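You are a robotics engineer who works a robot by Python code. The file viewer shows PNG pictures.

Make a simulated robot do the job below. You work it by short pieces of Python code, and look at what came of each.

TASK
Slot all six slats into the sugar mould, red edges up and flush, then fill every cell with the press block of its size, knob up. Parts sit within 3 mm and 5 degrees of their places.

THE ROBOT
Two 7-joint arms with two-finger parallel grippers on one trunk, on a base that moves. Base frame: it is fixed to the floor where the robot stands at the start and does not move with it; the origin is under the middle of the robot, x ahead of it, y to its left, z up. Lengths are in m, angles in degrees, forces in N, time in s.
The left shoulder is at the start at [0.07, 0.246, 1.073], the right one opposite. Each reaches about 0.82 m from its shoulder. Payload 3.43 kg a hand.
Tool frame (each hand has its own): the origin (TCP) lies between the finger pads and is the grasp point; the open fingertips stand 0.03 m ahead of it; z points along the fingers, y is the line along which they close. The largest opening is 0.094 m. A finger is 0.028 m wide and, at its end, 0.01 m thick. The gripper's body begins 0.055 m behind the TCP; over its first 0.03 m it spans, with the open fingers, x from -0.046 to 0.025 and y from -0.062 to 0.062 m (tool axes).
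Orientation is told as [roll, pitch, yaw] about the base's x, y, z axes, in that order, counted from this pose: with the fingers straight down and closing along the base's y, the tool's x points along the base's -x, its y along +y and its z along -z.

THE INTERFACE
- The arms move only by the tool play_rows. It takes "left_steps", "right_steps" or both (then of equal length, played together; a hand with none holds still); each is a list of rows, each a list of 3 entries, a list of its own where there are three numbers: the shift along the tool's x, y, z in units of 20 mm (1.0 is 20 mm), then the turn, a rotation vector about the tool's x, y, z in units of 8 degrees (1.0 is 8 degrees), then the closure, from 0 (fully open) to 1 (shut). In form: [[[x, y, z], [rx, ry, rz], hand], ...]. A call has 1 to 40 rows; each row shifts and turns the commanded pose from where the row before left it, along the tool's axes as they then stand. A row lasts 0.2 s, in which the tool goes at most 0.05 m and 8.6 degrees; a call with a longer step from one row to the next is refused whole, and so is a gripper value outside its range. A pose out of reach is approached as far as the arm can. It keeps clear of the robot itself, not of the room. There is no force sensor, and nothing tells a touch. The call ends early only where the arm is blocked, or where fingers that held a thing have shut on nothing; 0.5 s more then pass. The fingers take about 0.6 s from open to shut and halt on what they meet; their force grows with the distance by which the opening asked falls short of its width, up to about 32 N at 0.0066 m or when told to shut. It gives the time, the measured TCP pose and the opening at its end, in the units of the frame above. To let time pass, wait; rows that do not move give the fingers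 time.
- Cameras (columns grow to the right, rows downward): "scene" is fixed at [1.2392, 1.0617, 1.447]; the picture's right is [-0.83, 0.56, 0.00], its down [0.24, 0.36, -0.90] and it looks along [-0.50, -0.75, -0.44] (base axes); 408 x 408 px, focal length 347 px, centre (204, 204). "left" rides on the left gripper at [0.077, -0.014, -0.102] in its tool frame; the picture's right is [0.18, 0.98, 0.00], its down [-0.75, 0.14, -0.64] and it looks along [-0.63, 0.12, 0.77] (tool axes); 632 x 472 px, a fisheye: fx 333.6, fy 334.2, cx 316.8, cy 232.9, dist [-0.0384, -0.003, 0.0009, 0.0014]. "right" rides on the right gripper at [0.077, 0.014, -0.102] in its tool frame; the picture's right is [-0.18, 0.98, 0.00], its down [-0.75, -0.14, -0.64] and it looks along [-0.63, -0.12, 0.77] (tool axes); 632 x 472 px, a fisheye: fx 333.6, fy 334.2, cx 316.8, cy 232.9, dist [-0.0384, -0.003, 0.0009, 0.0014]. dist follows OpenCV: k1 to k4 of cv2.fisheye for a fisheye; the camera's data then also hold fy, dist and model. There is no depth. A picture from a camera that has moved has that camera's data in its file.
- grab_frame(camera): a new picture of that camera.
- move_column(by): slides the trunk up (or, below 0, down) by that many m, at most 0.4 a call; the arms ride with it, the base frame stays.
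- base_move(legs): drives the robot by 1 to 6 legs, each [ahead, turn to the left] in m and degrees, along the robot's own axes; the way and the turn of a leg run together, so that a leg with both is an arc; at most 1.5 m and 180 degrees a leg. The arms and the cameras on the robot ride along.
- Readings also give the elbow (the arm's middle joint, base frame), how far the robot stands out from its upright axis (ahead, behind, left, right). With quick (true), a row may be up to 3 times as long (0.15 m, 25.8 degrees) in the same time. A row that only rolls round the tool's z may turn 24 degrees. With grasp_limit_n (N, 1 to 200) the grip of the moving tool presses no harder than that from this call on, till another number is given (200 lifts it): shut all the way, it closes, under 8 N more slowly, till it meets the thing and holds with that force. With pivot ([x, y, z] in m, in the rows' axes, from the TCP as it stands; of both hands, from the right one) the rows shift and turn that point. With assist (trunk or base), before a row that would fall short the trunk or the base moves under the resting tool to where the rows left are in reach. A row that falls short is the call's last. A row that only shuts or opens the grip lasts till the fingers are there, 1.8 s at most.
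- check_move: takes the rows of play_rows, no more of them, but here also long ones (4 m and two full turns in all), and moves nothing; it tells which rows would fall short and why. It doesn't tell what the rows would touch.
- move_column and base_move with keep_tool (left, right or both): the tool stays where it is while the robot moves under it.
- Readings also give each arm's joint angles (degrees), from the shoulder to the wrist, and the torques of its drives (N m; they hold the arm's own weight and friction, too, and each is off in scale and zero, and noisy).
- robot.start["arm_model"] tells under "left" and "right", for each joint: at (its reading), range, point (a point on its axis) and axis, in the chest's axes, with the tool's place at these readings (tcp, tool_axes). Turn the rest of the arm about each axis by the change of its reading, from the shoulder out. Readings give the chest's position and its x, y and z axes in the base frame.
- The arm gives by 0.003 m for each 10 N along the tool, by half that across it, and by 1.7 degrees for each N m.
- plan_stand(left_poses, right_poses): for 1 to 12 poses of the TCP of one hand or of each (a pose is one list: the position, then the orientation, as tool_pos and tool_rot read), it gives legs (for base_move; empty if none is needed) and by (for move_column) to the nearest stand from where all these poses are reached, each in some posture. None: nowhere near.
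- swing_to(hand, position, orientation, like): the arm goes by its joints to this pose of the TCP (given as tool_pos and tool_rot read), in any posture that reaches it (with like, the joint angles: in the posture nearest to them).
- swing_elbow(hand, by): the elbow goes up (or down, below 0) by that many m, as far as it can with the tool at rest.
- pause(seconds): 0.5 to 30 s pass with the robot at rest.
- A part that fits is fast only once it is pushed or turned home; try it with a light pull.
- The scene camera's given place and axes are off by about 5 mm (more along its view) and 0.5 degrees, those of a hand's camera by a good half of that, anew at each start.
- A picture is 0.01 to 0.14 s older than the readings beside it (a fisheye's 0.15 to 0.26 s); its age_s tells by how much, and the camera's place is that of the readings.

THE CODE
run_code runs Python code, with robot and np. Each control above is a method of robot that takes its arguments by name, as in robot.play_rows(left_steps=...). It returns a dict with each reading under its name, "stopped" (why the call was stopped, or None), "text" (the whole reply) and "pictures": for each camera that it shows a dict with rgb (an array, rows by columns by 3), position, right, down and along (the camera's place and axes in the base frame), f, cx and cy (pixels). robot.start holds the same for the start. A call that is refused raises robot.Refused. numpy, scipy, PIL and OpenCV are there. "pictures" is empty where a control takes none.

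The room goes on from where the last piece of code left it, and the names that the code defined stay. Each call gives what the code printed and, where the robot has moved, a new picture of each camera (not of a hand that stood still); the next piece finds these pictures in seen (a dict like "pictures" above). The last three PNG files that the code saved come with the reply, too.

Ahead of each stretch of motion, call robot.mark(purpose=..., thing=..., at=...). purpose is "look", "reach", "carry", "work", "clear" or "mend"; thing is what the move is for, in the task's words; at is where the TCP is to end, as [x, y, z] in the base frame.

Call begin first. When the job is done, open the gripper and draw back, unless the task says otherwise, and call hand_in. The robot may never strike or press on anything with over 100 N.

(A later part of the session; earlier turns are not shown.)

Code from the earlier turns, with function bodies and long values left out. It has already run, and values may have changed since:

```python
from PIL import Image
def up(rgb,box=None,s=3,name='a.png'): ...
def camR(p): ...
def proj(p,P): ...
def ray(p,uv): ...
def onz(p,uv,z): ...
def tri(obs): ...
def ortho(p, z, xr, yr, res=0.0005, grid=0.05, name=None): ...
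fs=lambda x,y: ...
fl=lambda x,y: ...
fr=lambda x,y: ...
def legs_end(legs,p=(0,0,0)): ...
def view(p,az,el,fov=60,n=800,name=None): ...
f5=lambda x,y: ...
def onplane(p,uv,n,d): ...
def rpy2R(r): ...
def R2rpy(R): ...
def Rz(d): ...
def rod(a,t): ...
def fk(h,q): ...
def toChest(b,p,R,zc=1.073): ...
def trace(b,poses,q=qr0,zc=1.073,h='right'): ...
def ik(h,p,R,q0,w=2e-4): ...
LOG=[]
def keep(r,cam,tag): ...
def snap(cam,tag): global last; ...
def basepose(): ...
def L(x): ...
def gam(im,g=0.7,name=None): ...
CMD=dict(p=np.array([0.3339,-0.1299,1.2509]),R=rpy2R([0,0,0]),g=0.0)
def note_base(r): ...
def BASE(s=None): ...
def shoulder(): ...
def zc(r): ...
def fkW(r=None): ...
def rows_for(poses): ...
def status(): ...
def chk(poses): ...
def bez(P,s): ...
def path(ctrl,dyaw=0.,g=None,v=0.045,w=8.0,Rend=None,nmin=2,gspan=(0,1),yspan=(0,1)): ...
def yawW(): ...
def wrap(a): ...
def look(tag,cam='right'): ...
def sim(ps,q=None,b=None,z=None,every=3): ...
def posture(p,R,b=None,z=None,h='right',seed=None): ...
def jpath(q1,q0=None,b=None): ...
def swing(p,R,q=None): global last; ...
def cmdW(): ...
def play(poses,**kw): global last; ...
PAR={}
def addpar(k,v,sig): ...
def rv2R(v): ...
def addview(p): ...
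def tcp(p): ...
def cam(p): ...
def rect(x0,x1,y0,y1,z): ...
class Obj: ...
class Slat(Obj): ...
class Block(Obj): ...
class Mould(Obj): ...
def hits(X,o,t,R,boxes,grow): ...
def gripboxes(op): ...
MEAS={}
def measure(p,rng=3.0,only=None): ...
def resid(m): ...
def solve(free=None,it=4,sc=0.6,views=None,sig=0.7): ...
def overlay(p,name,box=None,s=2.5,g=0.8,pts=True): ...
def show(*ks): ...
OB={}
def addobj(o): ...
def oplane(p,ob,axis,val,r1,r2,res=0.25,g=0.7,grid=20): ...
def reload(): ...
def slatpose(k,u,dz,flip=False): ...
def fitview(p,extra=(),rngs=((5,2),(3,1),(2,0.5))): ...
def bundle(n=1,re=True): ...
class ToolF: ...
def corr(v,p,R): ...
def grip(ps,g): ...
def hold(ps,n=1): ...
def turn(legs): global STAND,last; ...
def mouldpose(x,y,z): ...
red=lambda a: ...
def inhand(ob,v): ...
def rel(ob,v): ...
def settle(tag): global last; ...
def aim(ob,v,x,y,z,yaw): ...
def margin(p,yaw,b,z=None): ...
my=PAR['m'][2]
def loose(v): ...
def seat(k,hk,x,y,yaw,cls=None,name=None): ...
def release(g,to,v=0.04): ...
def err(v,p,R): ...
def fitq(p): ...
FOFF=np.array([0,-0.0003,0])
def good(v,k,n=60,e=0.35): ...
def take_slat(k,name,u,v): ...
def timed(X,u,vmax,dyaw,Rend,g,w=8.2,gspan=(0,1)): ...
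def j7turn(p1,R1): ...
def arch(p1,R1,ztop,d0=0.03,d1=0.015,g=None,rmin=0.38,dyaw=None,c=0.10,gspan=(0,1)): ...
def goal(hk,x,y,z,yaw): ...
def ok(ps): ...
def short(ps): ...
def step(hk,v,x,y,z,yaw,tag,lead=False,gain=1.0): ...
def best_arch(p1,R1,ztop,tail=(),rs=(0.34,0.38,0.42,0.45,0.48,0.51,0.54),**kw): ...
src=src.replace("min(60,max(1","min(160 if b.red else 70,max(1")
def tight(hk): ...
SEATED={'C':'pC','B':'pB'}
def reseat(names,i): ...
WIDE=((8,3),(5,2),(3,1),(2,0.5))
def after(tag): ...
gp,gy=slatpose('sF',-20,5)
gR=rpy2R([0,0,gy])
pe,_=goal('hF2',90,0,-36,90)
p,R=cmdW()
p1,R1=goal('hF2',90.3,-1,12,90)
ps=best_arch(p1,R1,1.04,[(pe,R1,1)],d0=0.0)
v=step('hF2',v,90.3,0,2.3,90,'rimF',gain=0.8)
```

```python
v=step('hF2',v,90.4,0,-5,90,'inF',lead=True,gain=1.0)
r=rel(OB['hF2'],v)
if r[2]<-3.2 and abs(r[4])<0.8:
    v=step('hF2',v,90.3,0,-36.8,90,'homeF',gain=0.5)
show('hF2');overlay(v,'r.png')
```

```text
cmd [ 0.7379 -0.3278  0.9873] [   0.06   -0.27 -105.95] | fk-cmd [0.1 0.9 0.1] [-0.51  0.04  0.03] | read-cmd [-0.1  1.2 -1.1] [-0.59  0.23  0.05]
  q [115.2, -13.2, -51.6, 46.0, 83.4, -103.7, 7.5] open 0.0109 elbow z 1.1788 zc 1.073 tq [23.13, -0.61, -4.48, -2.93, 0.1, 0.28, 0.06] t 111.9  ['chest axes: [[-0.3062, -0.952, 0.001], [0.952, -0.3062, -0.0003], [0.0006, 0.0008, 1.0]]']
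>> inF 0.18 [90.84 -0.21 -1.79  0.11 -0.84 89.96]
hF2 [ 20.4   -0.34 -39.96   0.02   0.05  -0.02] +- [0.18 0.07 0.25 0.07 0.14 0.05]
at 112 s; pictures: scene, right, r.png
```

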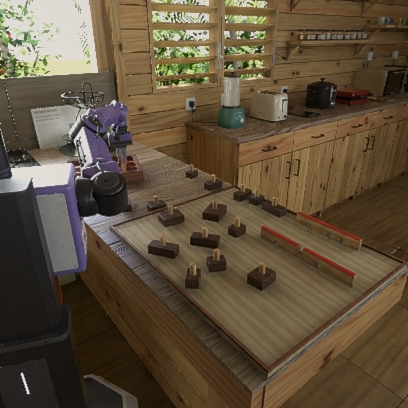

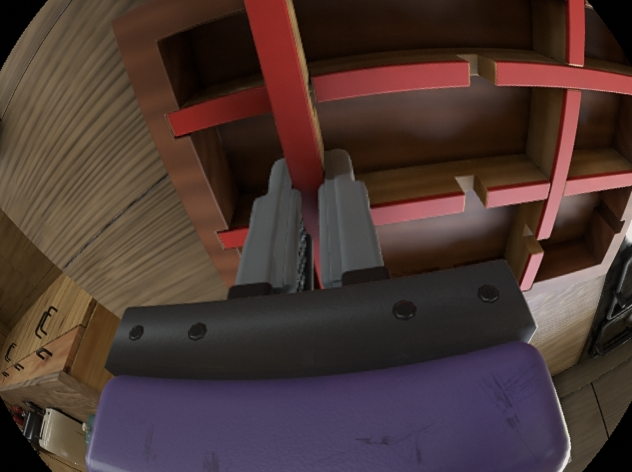

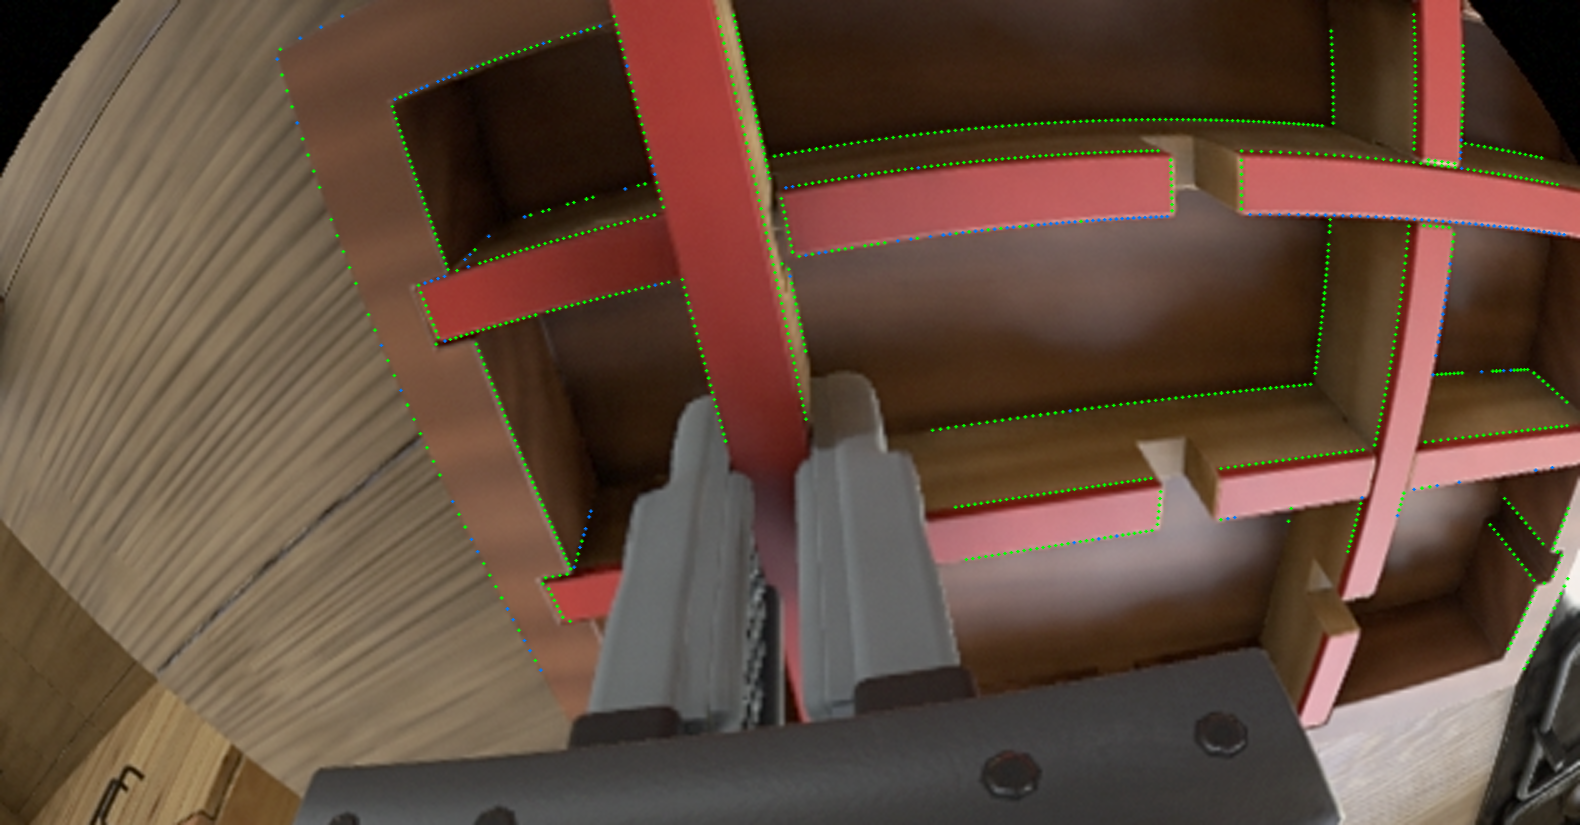

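```python
def nudge(hk,v,d,tag,dyaw=0):
    p,R=cmdW();play([(p+OB['m'].pose()[1]@np.array(d)/1e3,Rz(dyaw)@R,1)]);v=settle(tag);e=fitview(v,[hk]);print('>>',tag,round(e,2),rel(OB[hk],v).round(2));return v
v=nudge('hF2',v,[-0.9,0,0.5],'inF2',0.05)
```

```text
cmd [ 0.7388 -0.328   0.9878] [   0.06   -0.27 -105.9 ] | fk-cmd [-1.1  1.5 -0.1] [-0.51  0.13 -0.06] | read-cmd [-0.9  1.4 -1.6] [-0.49  0.2  -0.1 ]
  q [115.2, -13.2, -51.7, 46.0, 83.4, -103.7, 7.5] open 0.0109 elbow z 1.1788 zc 1.073 tq [23.04, -0.81, -3.94, -3.47, 0.07, 0.16, 0.11] t 112.7  ['chest axes: [[-0.306, -0.952, 0.001], [0.952, -0.306, -0.0003], [0.0005, 0.0008, 1.0]]']
>> inF2 0.19 [90.49 -0.19 -1.7   0.08 -0.74 89.81]
at 113 s; pictures: scene
```

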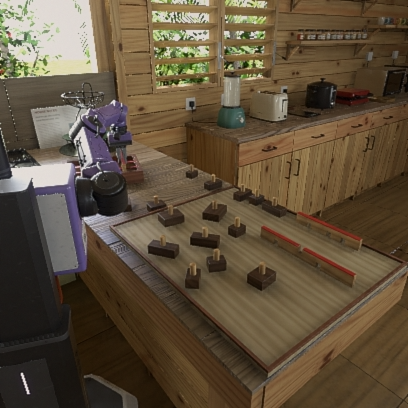

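```python
v=nudge('hF2',v,[0,0,3.0],'inF3',0.1)
```

```text
cmd [ 0.7388 -0.328   0.9908] [   0.06   -0.27 -105.8 ] | fk-cmd [-0.3  1.7 -1.6] [-0.09 -0.05 -0.18] | read-cmd [-1.7  1.8 -0.3] [-0.14 -0.   -0.2 ]
  q [115.2, -12.8, -51.3, 45.2, 83.2, -104.6, 8.4] open 0.0109 elbow z 1.1761 zc 1.073 tq [25.42, -0.4, -4.17, -3.87, 0.2, 0.02, 0.03] t 113.8  ['chest axes: [[-0.306, -0.952, 0.0], [0.952, -0.306, 0.0], [0.0, 0.0, 1.0]]']
>> inF3 0.17 [90.48 -0.32 -0.6   0.12 -0.17 89.89]
at 114 s; pictures: scene
```

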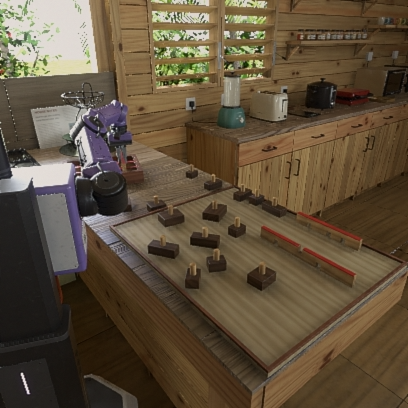

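```python
v=nudge('hF2',v,[-0.5,0,0.4],'inF4',0.1)
```

```text
cmd [ 0.7392 -0.3282  0.9912] [   0.06   -0.27 -105.7 ] | fk-cmd [-0.9  2.  -1.3] [-0.04 -0.03 -0.41] | read-cmd [-1.8  1.9 -0.5] [-0.04 -0.03 -0.4 ]
  q [115.2, -12.7, -51.3, 45.0, 83.2, -104.8, 8.7] open 0.0109 elbow z 1.1761 zc 1.073 tq [24.53, -0.55, -4.09, -4.0, 0.1, 0.06, -0.01] t 114.5  ['chest axes: [[-0.306, -0.952, 0.0001], [0.952, -0.306, 0.0], [0.0, 0.0001, 1.0]]']
>> inF4 0.18 [89.97 -0.2  -0.42  0.11 -0.19 89.83]
at 115 s; pictures: scene
```

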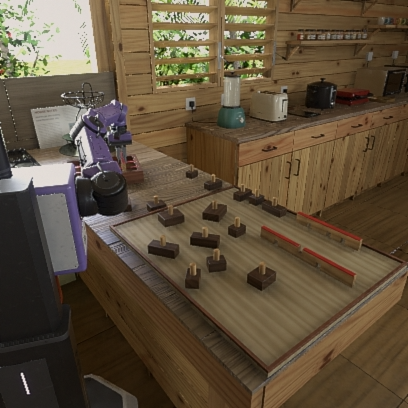

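```python
v=nudge('hF2',v,[0,0,-6],'inF5',0.0)
```

```text
cmd [ 0.7392 -0.3282  0.9852] [   0.06   -0.27 -105.7 ] | fk-cmd [-0.1  1.1  1.1] [-0.72  0.23 -0.32] | read-cmd [-0.4  2.   1.6] [-0.81  0.19 -0.3 ]
  q [115.3, -13.5, -51.5, 46.5, 83.1, -103.0, 7.2] open 0.0109 elbow z 1.1777 zc 1.073 tq [21.95, -1.13, -3.78, -3.07, 0.2, 0.3, -0.02] t 115.7  ['chest axes: [[-0.3061, -0.952, 0.0013], [0.952, -0.3061, -0.0003], [0.0007, 0.0012, 1.0]]']
>> inF5 0.18 [89.7  -0.21 -2.63  0.01 -1.02 89.96]
at 116 s; pictures: scene
```

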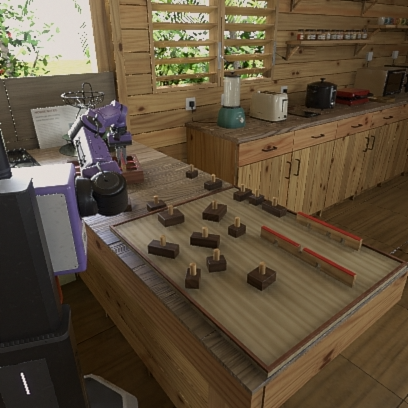

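```python
Image.fromarray(np.vstack([oplane(x,OB['hF2'],1,6,(-100,-20),(-5,40),0.08,grid=5) for x in(LOG[39],v)])).save('m.png')
v=nudge('hF2',v,[0.3,-1.6,1.5],'inF6',0.0)
```

```text
cmd [ 0.7394 -0.3265  0.9867] [   0.06   -0.27 -105.7 ] | fk-cmd [ 0.5  0.1 -0.1] [-0.71  0.22 -0.25] | read-cmd [-0.6  0.4  0. ] [-0.69  0.26 -0.2 ]
  q [115.5, -13.7, -51.4, 46.9, 83.0, -102.9, 7.0] open 0.0108 elbow z 1.1789 zc 1.073 tq [23.02, -1.27, -3.32, -3.09, 0.18, -0.07, -0.02] t 116.7  ['chest axes: [[-0.306, -0.952, 0.0006], [0.952, -0.306, 0.0], [0.0001, 0.0006, 1.0]]']
>> inF6 0.2 [89.67 -0.27 -2.7   0.02 -0.56 89.96]
at 117 s; pictures: scene, m.png
```

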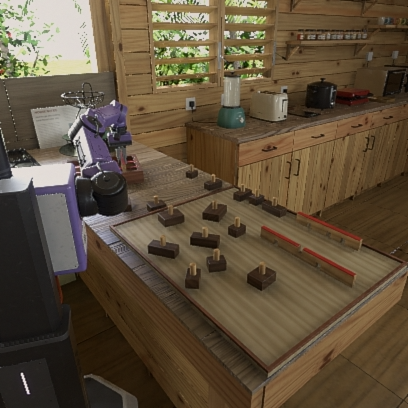

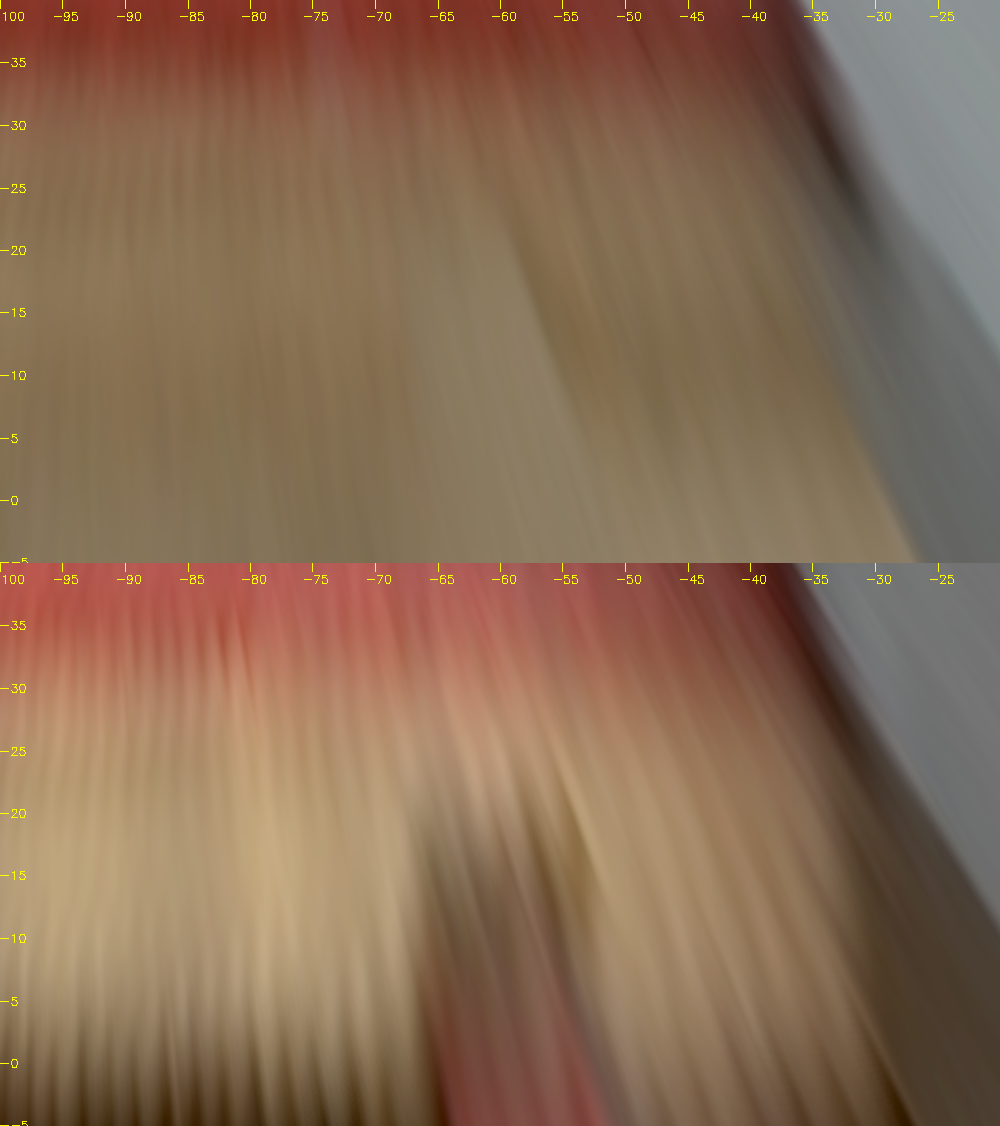

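```python
def fitm(v,keys=('m',)):
    sv={k:MEAS.pop(k) for k in [k for k in MEAS if k[0]==v['i'] and k[1] not in keys]}
    solve(free=['v%d'%v['i']],views=[v['i']],sc=0.5);MEAS.update(sv)
for x in LOG[41:]:
    fitm(x);t,R=tcp(x);print(x['tag'],rel(OB['hF2'],x).round(2),PAR['v%d'%x['i']].round(2),{k[1]:round(float(np.median(np.abs(resid(m)))),2) for k,m in MEAS.items() if k[0]==x['i']})
def dif(a,b,name,box=(100,0,632,300),s=3):
    A=a['rgb'].astype(np.float32).mean(2);B=b['rgb'].astype(np.float32).mean(2);up(np.clip(128+4*(A-B),0,255).astype(np.uint8),box,s,name)
dif(LOG[-1],LOG[-2],'m.png');dif(LOG[-2],LOG[41],'l.png');overlay(v,'r.png')
```

```text
rimF [89.82 -0.2   2.54  0.02  0.12 89.95] [ 0.04  0.41  0.11  0.    0.01 -0.08] {'m': 0.19, 'b1': 0.3, 'pC_35': 0.21, 'pB_35': 0.34, 'pE': 0.21, 'hF2': 0.17}
inF [90.8  -0.27 -1.54  0.06 -0.83 89.91] [-0.22  1.59  0.7   0.01  0.01 -0.02] {'m': 0.16, 'pC_35': 0.21, 'pB_35': 0.27, 'pE': 0.31, 'hF2': 0.14}
inF2 [90.54 -0.2  -1.62  0.06 -0.76 89.78] [-0.71  1.58  0.43  0.01  0.03 -0.11] {'m': 0.22, 'pC_35': 0.22, 'pB_35': 0.31, 'pE': 0.27, 'hF2': 0.15}
inF3 [90.38 -0.3  -0.29  0.06 -0.16 89.85] [-0.32  0.8  -1.11  0.01  0.03 -0.11] {'m': 0.17, 'pC_35': 0.32, 'pB_35': 0.35, 'pE': 0.35, 'hF2': 0.17}
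inF4 [89.95 -0.18 -0.36  0.06 -0.23 89.86] [-0.93  0.89 -0.76 -0.01  0.02 -0.2 ] {'m': 0.2, 'pC_35': 0.22, 'pB_35': 0.32, 'pE': 0.21, 'hF2': 0.16}
inF5 [89.72 -0.25 -2.59 -0.01 -1.03 89.94] [-0.33  1.38  0.8  -0.01  0.   -0.11] {'m': 0.21, 'pC_35': 0.15, 'pB_35': 0.24, 'pE': 0.27, 'hF2': 0.23}
inF6 [89.37 -0.41 -2.25 -0.01 -0.44 89.89] [-0.83  0.08  1.02 -0.07 -0.02 -0.12] {'m': 0.32, 'pC_35': 0.3, 'pB_35': 1.03, 'pE': 0.4, 'hF2': 0.23}
at 117 s; pictures: m.png, l.png, r.png
```

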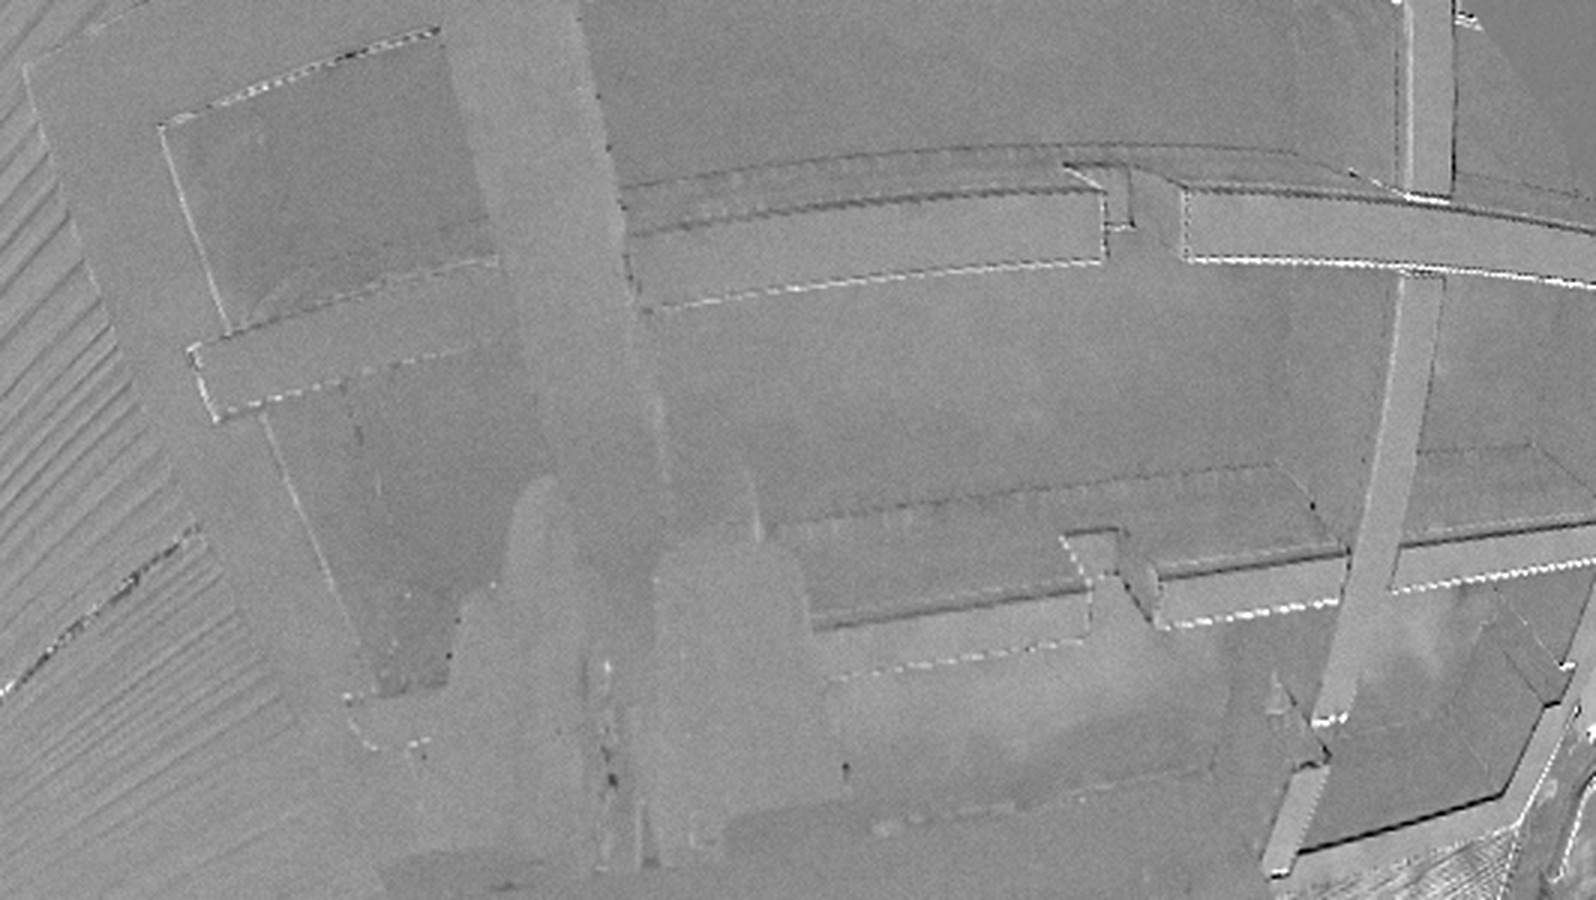

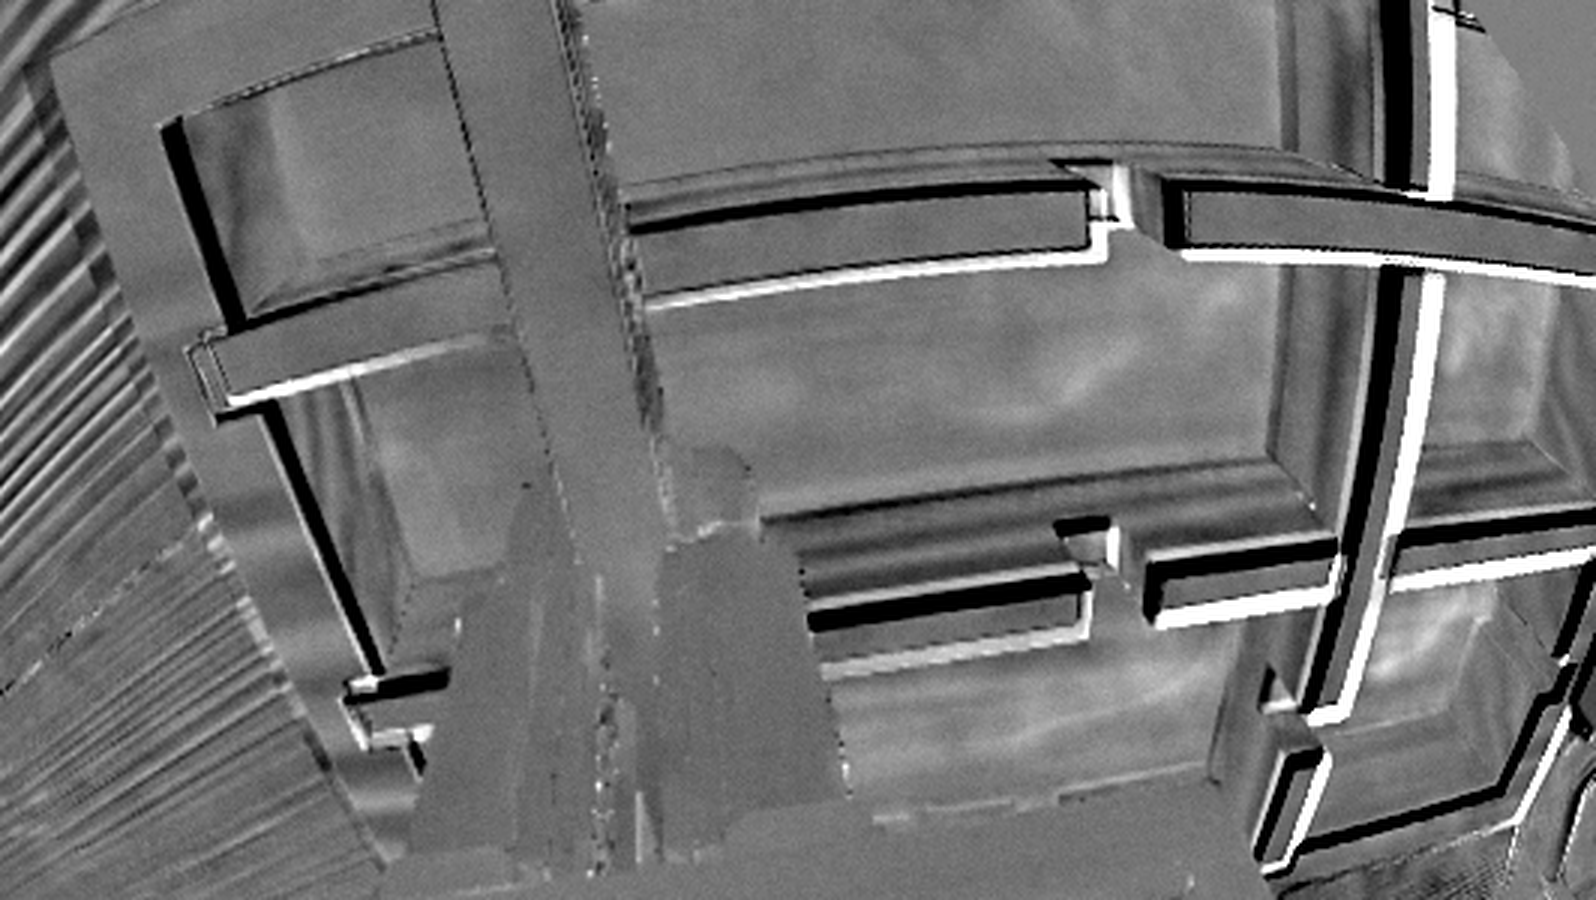

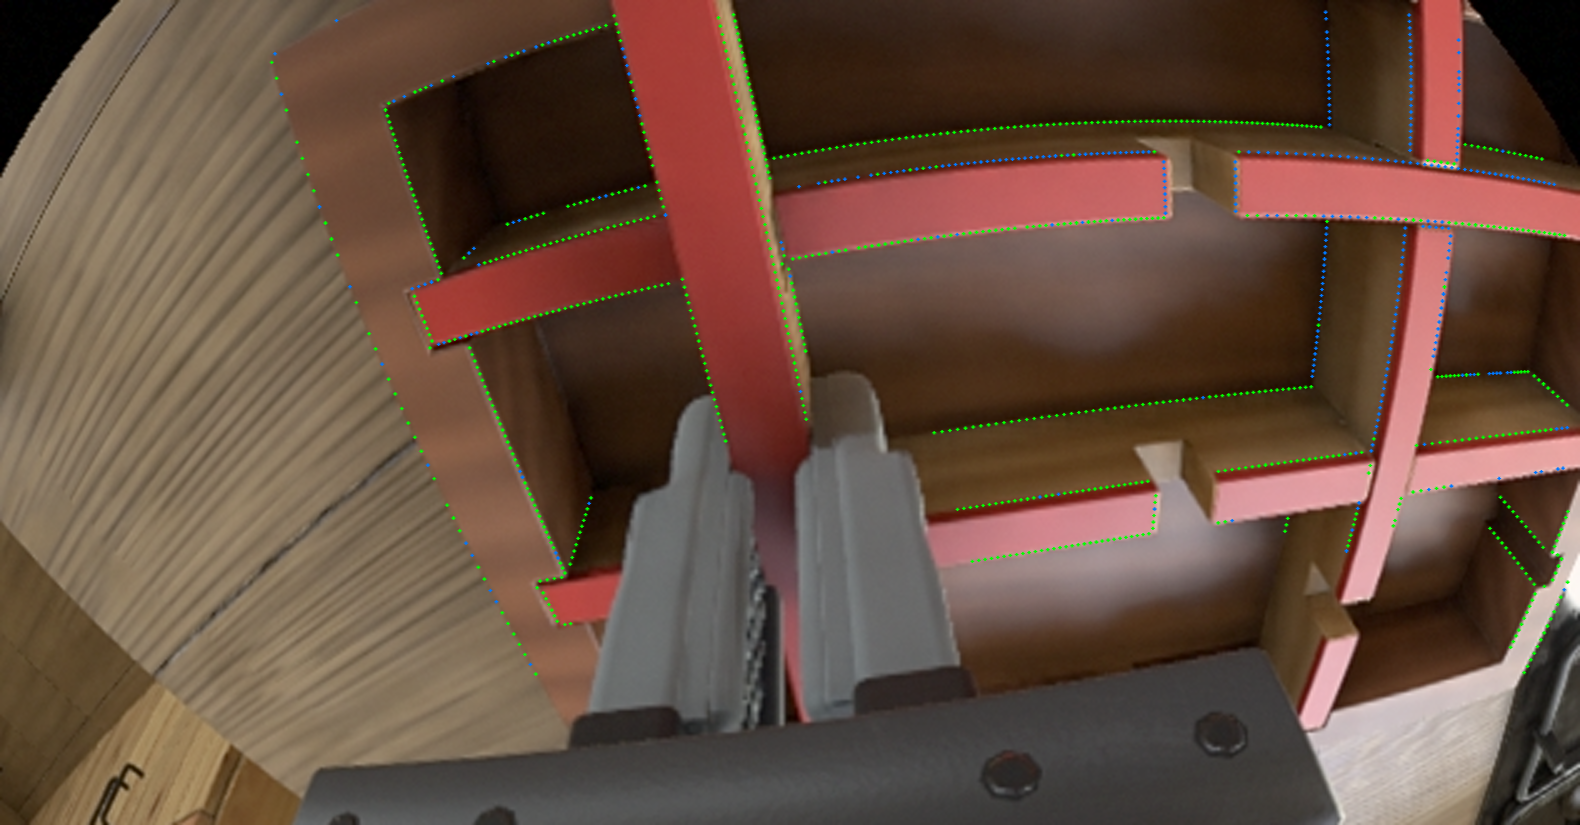

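```python
status();print(R2rpy(v['R0']),R2rpy(v['tR']),R2rpy(LOG[-2]['R0']))
v=look('inF7');print(fitview(v),rel(OB['hF2'],v),R2rpy(v['R0']));fitq(v);dif(LOG[-1],LOG[-2],'m.png')
```

```text
cmd [ 0.7394 -0.3265  0.9867] [   0.06   -0.27 -105.7 ] | fk-cmd [ 0.8  0.6 -0.7] [-0.23  0.17 -0.2 ] | read-cmd [ 0.3  0.6 -0.8] [-0.21  0.12 -0.2 ]
  q [115.3, -13.5, -51.3, 46.4, 82.9, -103.5, 7.5] open 0.0108 elbow z 1.1788 zc 1.073 tq [25.12, -0.93, -4.22, -3.14, 0.47, 0.22, 0.08] t 117.2  []
[  -0.0255   -0.4512 -105.9739] [   0.    -0.5 -105.9] [   0.0118   -1.0934 -105.9399]
0.252799824986702 [89.675  -0.2763 -2.7017  0.0223 -0.5612 89.9608] [  -0.0255   -0.4512 -105.9739]
{'m': (231, 282, 0.34), 'pC_35': (217, 277, 0.16), 'pB_35': (154, 199, 0.17), 'pE': (427, 445, 0.35), 'hF2': (140, 148, 0.21)}
at 117 s; pictures: m.png
```

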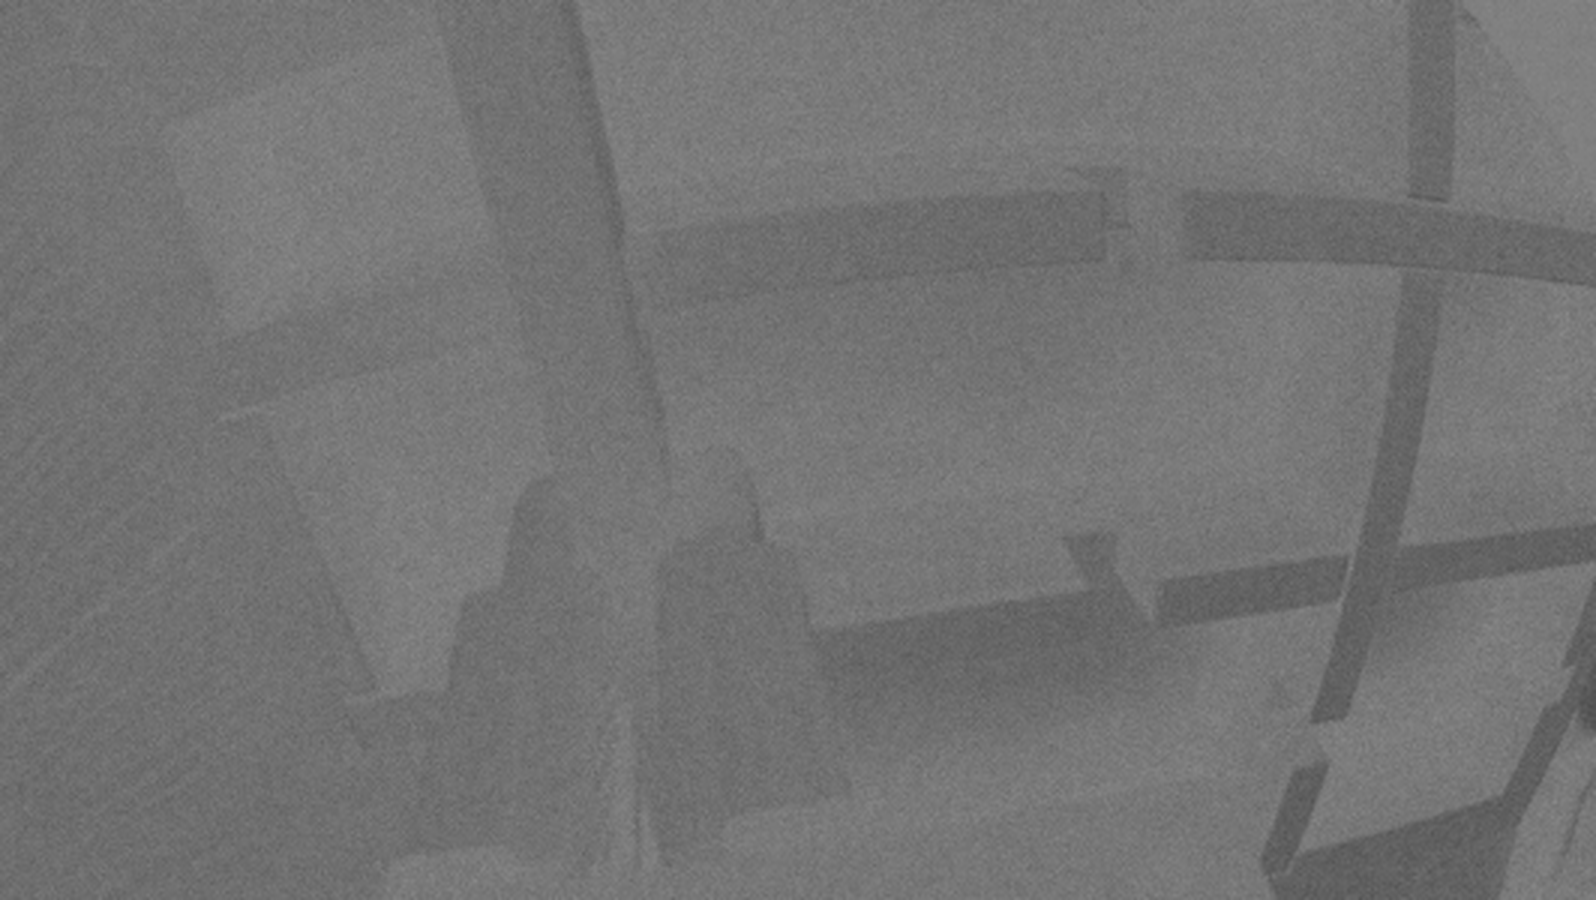

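```python
for x in LOG[-2:]: loose(x)
p,R=cmdW();Rm=OB['m'].pose()[1]
play([(p+Rm@np.array([0.2,0.3,-7])/1e3,rpy2R([0.06,-0.05,-105.75]),1)]);v=settle('inF8');fitview(v,['hF2']);r=rel(OB['hF2'],v);print(r)
if r[2]<-7 and abs(r[4])<0.7:
    v=step('hF2',v,90.3,-0.8,-36.8,90,'homeF',gain=0.6)
show('hF2');overlay(v,'r.png')
```

```text
cmd [ 0.7391 -0.3268  0.9797] [   0.06   -0.05 -105.75] | fk-cmd [ 0.5  1.2 -2.3] [ 0.03 -0.04 -0.15] | read-cmd [ 0.2  0.2 -1.9] [ 0.01 -0.15 -0.15]
  q [114.5, -13.3, -51.1, 46.3, 82.7, -103.1, 7.3] open 0.0108 elbow z 1.1792 zc 1.073 tq [25.32, -0.56, -4.79, -3.45, 0.08, -0.01, -0.01] t 117.9  ['chest axes: [[-0.3059, -0.9521, -0.0005], [0.9521, -0.3059, 0.0001], [-0.0002, -0.0004, 1.0]]']
[ 89.6102  -0.6723 -12.5751   0.0908   0.0116  89.983 ]
cmd [ 0.7388 -0.3266  0.9555] [   0.01   -0.06 -105.74] | fk-cmd [0.4 0.3 0.3] [ 0.26 -0.1  -0.19] | read-cmd [ 0.6 -0.8 -0.1] [ 0.37  0.   -0.16]
  q [112.8, -13.6, -50.8, 47.2, 81.9, -100.3, 5.7] open 0.0108 elbow z 1.1665 zc 1.073 tq [22.25, -0.33, -3.7, -2.85, 0.15, 0.02, 0.08] t 119.5  ['chest axes: [[-0.306, -0.952, 0.0], [0.952, -0.306, -0.0003], [0.0003, -0.0001, 1.0]]']
>> homeF 0.21 [ 89.94  -0.89 -34.83   0.09   0.4   90.05]
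hF2 [ 20.4   -0.34 -39.76  -0.05   0.07  -0.05] +- [0.13 0.05 0.21 0.05 0.13 0.03]
at 120 s; pictures: scene, right, r.png
```

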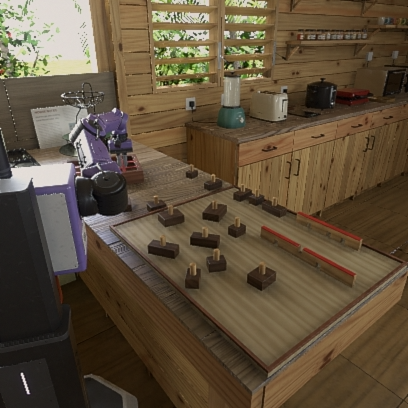

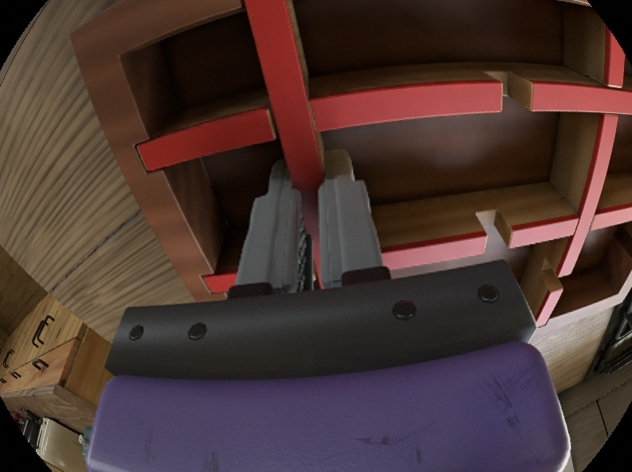

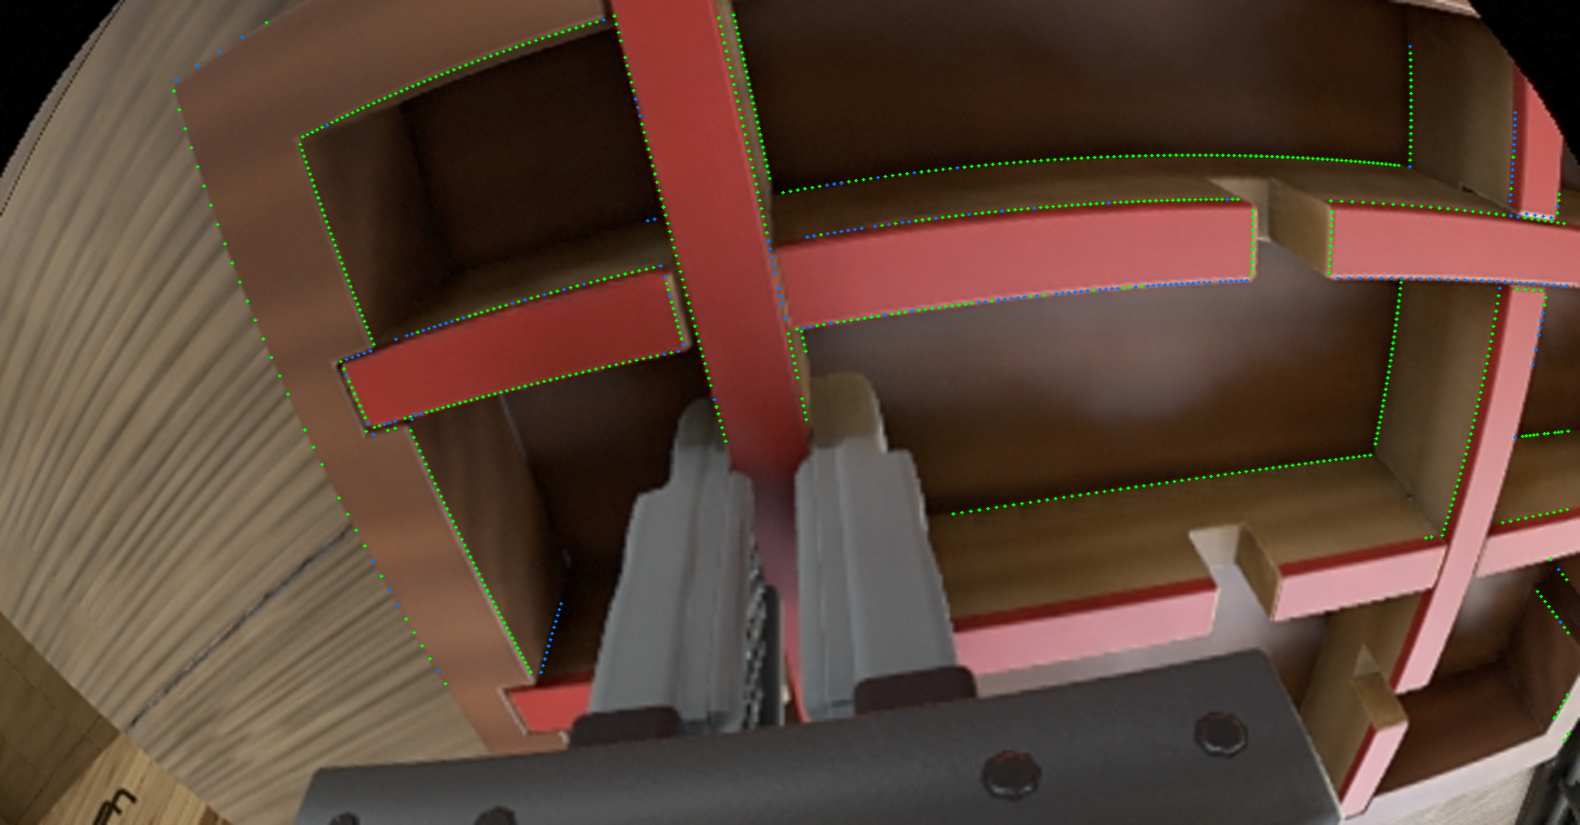

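```python
src=src.replace("for a,b in s.segs('b'): E+=rect(a,b,-t/2,t/2,0)","for a,b in s.segs('b'): E+=rect(a-0.5,b+0.5,-t/2,t/2,0)");reload()
def take_slat(k,name,u,v,flip=False):
    gp,gy=slatpose(k,u,5,flip);gR=rpy2R([0,0,gy]);err(v,gp,gR)
    p1,R1=corr(v,gp-gR@FOFF,gR);play(path([p1],Rend=R1,v=0.025))
    play(grip([],1.0));v=look('grip'+name);print(fitview(v));fitq(v)
    h=inhand(OB[k],v);OB[k].i1=v['i'];MEAS.pop((v['i'],k),None)
    m=[h[0],-0.38,h[2],-0.1,h[4],180*flip-0.02]
    addpar('h'+name,m,[0.5,1,0.3,0.3,0.15,0.5]);addobj(Slat(name,'h'+name,'hand',v['i'],v['i']+1))
    print(fitview(v,['h'+name]),'expected',h);show('h'+name,'v%d'%v['i'])
    addpar('h'+name+'2',m,[0.5,0.3,0.3,0.15,0.15,0.1]);addobj(Slat(name,'h'+name+'2','hand',v['i']+1));return v
gp,gy=slatpose('sD',-23,5,True);gR=rpy2R([0,0,gy]);print(gp,gy,margin(gp,gy,BASE()));g0=CMD['g'];CMD['g']=0.66
ps=best_arch(gp+[0,0,0.045],gR,1.04,[(gp,gR,0.66),(gp+[0,0,0.04],gR,0.66),(gp+[0,-0.01,0.08],gR,0.66)],d0=0.035);CMD['g']=g0
b=BASE()
for h in(270,275,280): print(h,margin(mouldpose(-23,60,55),my+180,(b[0],b[1],h)))
```

```text
[0.5803 0.5853 0.9474] 94.12621260576297 e 0.1 m 11(j3) r0.551 ez1.17 j7   45
arch rmin 0.38 26 rows [(0.34, False), (0.38, False)]
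270 e 0.0 m 37(j2) r0.605 ez1.21 j7  -60
275 e 0.0 m 38(j1) r0.587 ez1.24 j7  -64
280 e 0.0 m 32(j1) r0.571 ez1.26 j7  -67
at 120 s; pictures: scene
```

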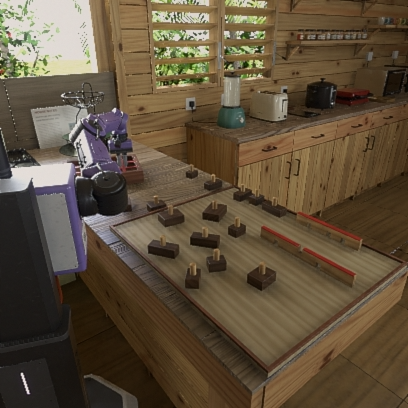

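```python
robot.mark(purpose='clear',thing='fourth slat',at=cmdW()[0].tolist())
reseat('CBE',len(LOG));seat('F','hF2',90,-0.4,90);SEATED['F']='pF';play(grip([],0.66))
robot.mark(purpose='reach',thing='fifth slat (long, two notches below)',at=gp.tolist())
play(ps);v=settle('preD');print(fitview(v,['sD']));show('sD');fitq(v)
if good(v,'sD'): v=take_slat('sD','D',-23,v,True)
overlay(v,'r.png')
```

```text
cmd [ 0.7388 -0.3266  0.9555] [   0.01   -0.06 -105.74] | fk-cmd [ 0.5 -0.1 -2.1] [ 0.05  0.11 -0.12] | read-cmd [-0.1  1.1 -2.1] [ 0.08  0.09 -0.26]
  q [112.7, -13.9, -50.9, 47.7, 81.8, -99.5, 5.1] open 0.032 elbow z 1.1659 zc 1.073 tq [26.02, -0.65, -5.27, -3.23, -0.01, 0.04, -0.01] t 120.8  ['chest axes: [[-0.306, -0.952, 0.0], [0.952, -0.306, -0.0001], [0.0001, 0.0, 1.0]]']
cmd [0.5803 0.5853 0.9924] [ 0.    0.   94.13] | fk-cmd [ 1.9  2.  -0.8] [-0.05 -0.   -0.1 ] | read-cmd [ 0.4  1.3 -0.2] [ 0.1   0.01 -0.03]
  q [161.6, 63.8, -143.1, 65.2, 93.7, -104.8, 49.3] open 0.032 elbow z 1.1881 zc 1.073 tq [-5.82, -14.21, -7.56, -2.93, 0.08, 0.07, -0.01] t 126.5  ['chest axes: [[-0.306, -0.952, 0.0], [0.952, -0.306, 0.0], [0.0, 0.0, 1.0]]']
0.13217568457354684
sD [581.95 562.35 -85.87] +- [0.02 0.04 0.02]
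{'b14': (17, 17, 0.13), 'b16': (117, 180, 0.19), 'sD': (237, 263, 0.13), 'sA': (189, 210, 0.14)}
target in tool [ 1.72 -0.59 45.01] [ 0.07 -0.02  0.02]
cmd [0.5807 0.5836 0.9474] [-0.07 -0.02 94.11] | fk-cmd [ 1.3  1.7 -0.5] [-0.05  0.16  0.01] | read-cmd [0.  2.  0.1] [ 0.07  0.18 -0.01]
  q [149.9, 69.1, -134.9, 68.5, 100.3, -102.3, 45.3] open 0.032 elbow z 1.1556 zc 1.073 tq [-6.69, -13.17, -7.63, -1.7, -0.09, 0.05, -0.02] t 128.3  ['chest axes: [[-0.306, -0.952, -0.0001], [0.952, -0.306, 0.0003], [-0.0003, 0.0, 1.0]]']
cmd [0.5807 0.5836 0.9474] [-0.07 -0.02 94.11] | fk-cmd [ 2.   2.4 -0.7] [ 0.02  0.07 -0.07] | read-cmd [0.3 2.4 0.2] [ 0.07  0.18 -0.01]
  q [149.9, 69.2, -135.0, 68.5, 100.3, -102.3, 45.3] open 0.0115 elbow z 1.1552 zc 1.073 tq [-6.29, -13.66, -7.09, -1.44, -0.08, 0.06, 0.07] t 128.9  ['chest axes: [[-0.306, -0.952, 0.0], [0.952, -0.306, 0.0001], [-0.0001, 0.0, 1.0]]']
0.2058118698887607
{'b16': (151, 200, 0.24), 'sD': (165, 166, 0.18), 'sA': (139, 179, 0.24)}
0.20078874629875568 expected [-22.862   -0.4375 -40.4476   0.0043   0.0077 179.9978]
hD [-22.87  -0.45 -40.34  -0.08   0.03 180.01] +- [0.16 0.1  0.26 0.14 0.15 0.13]
v52 [-1.98 -0.78  0.31  0.01  0.1   0.05] +- [0.18 0.1  0.08 0.06 0.05 0.03]
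at 129 s; pictures: scene, right, r.png
```

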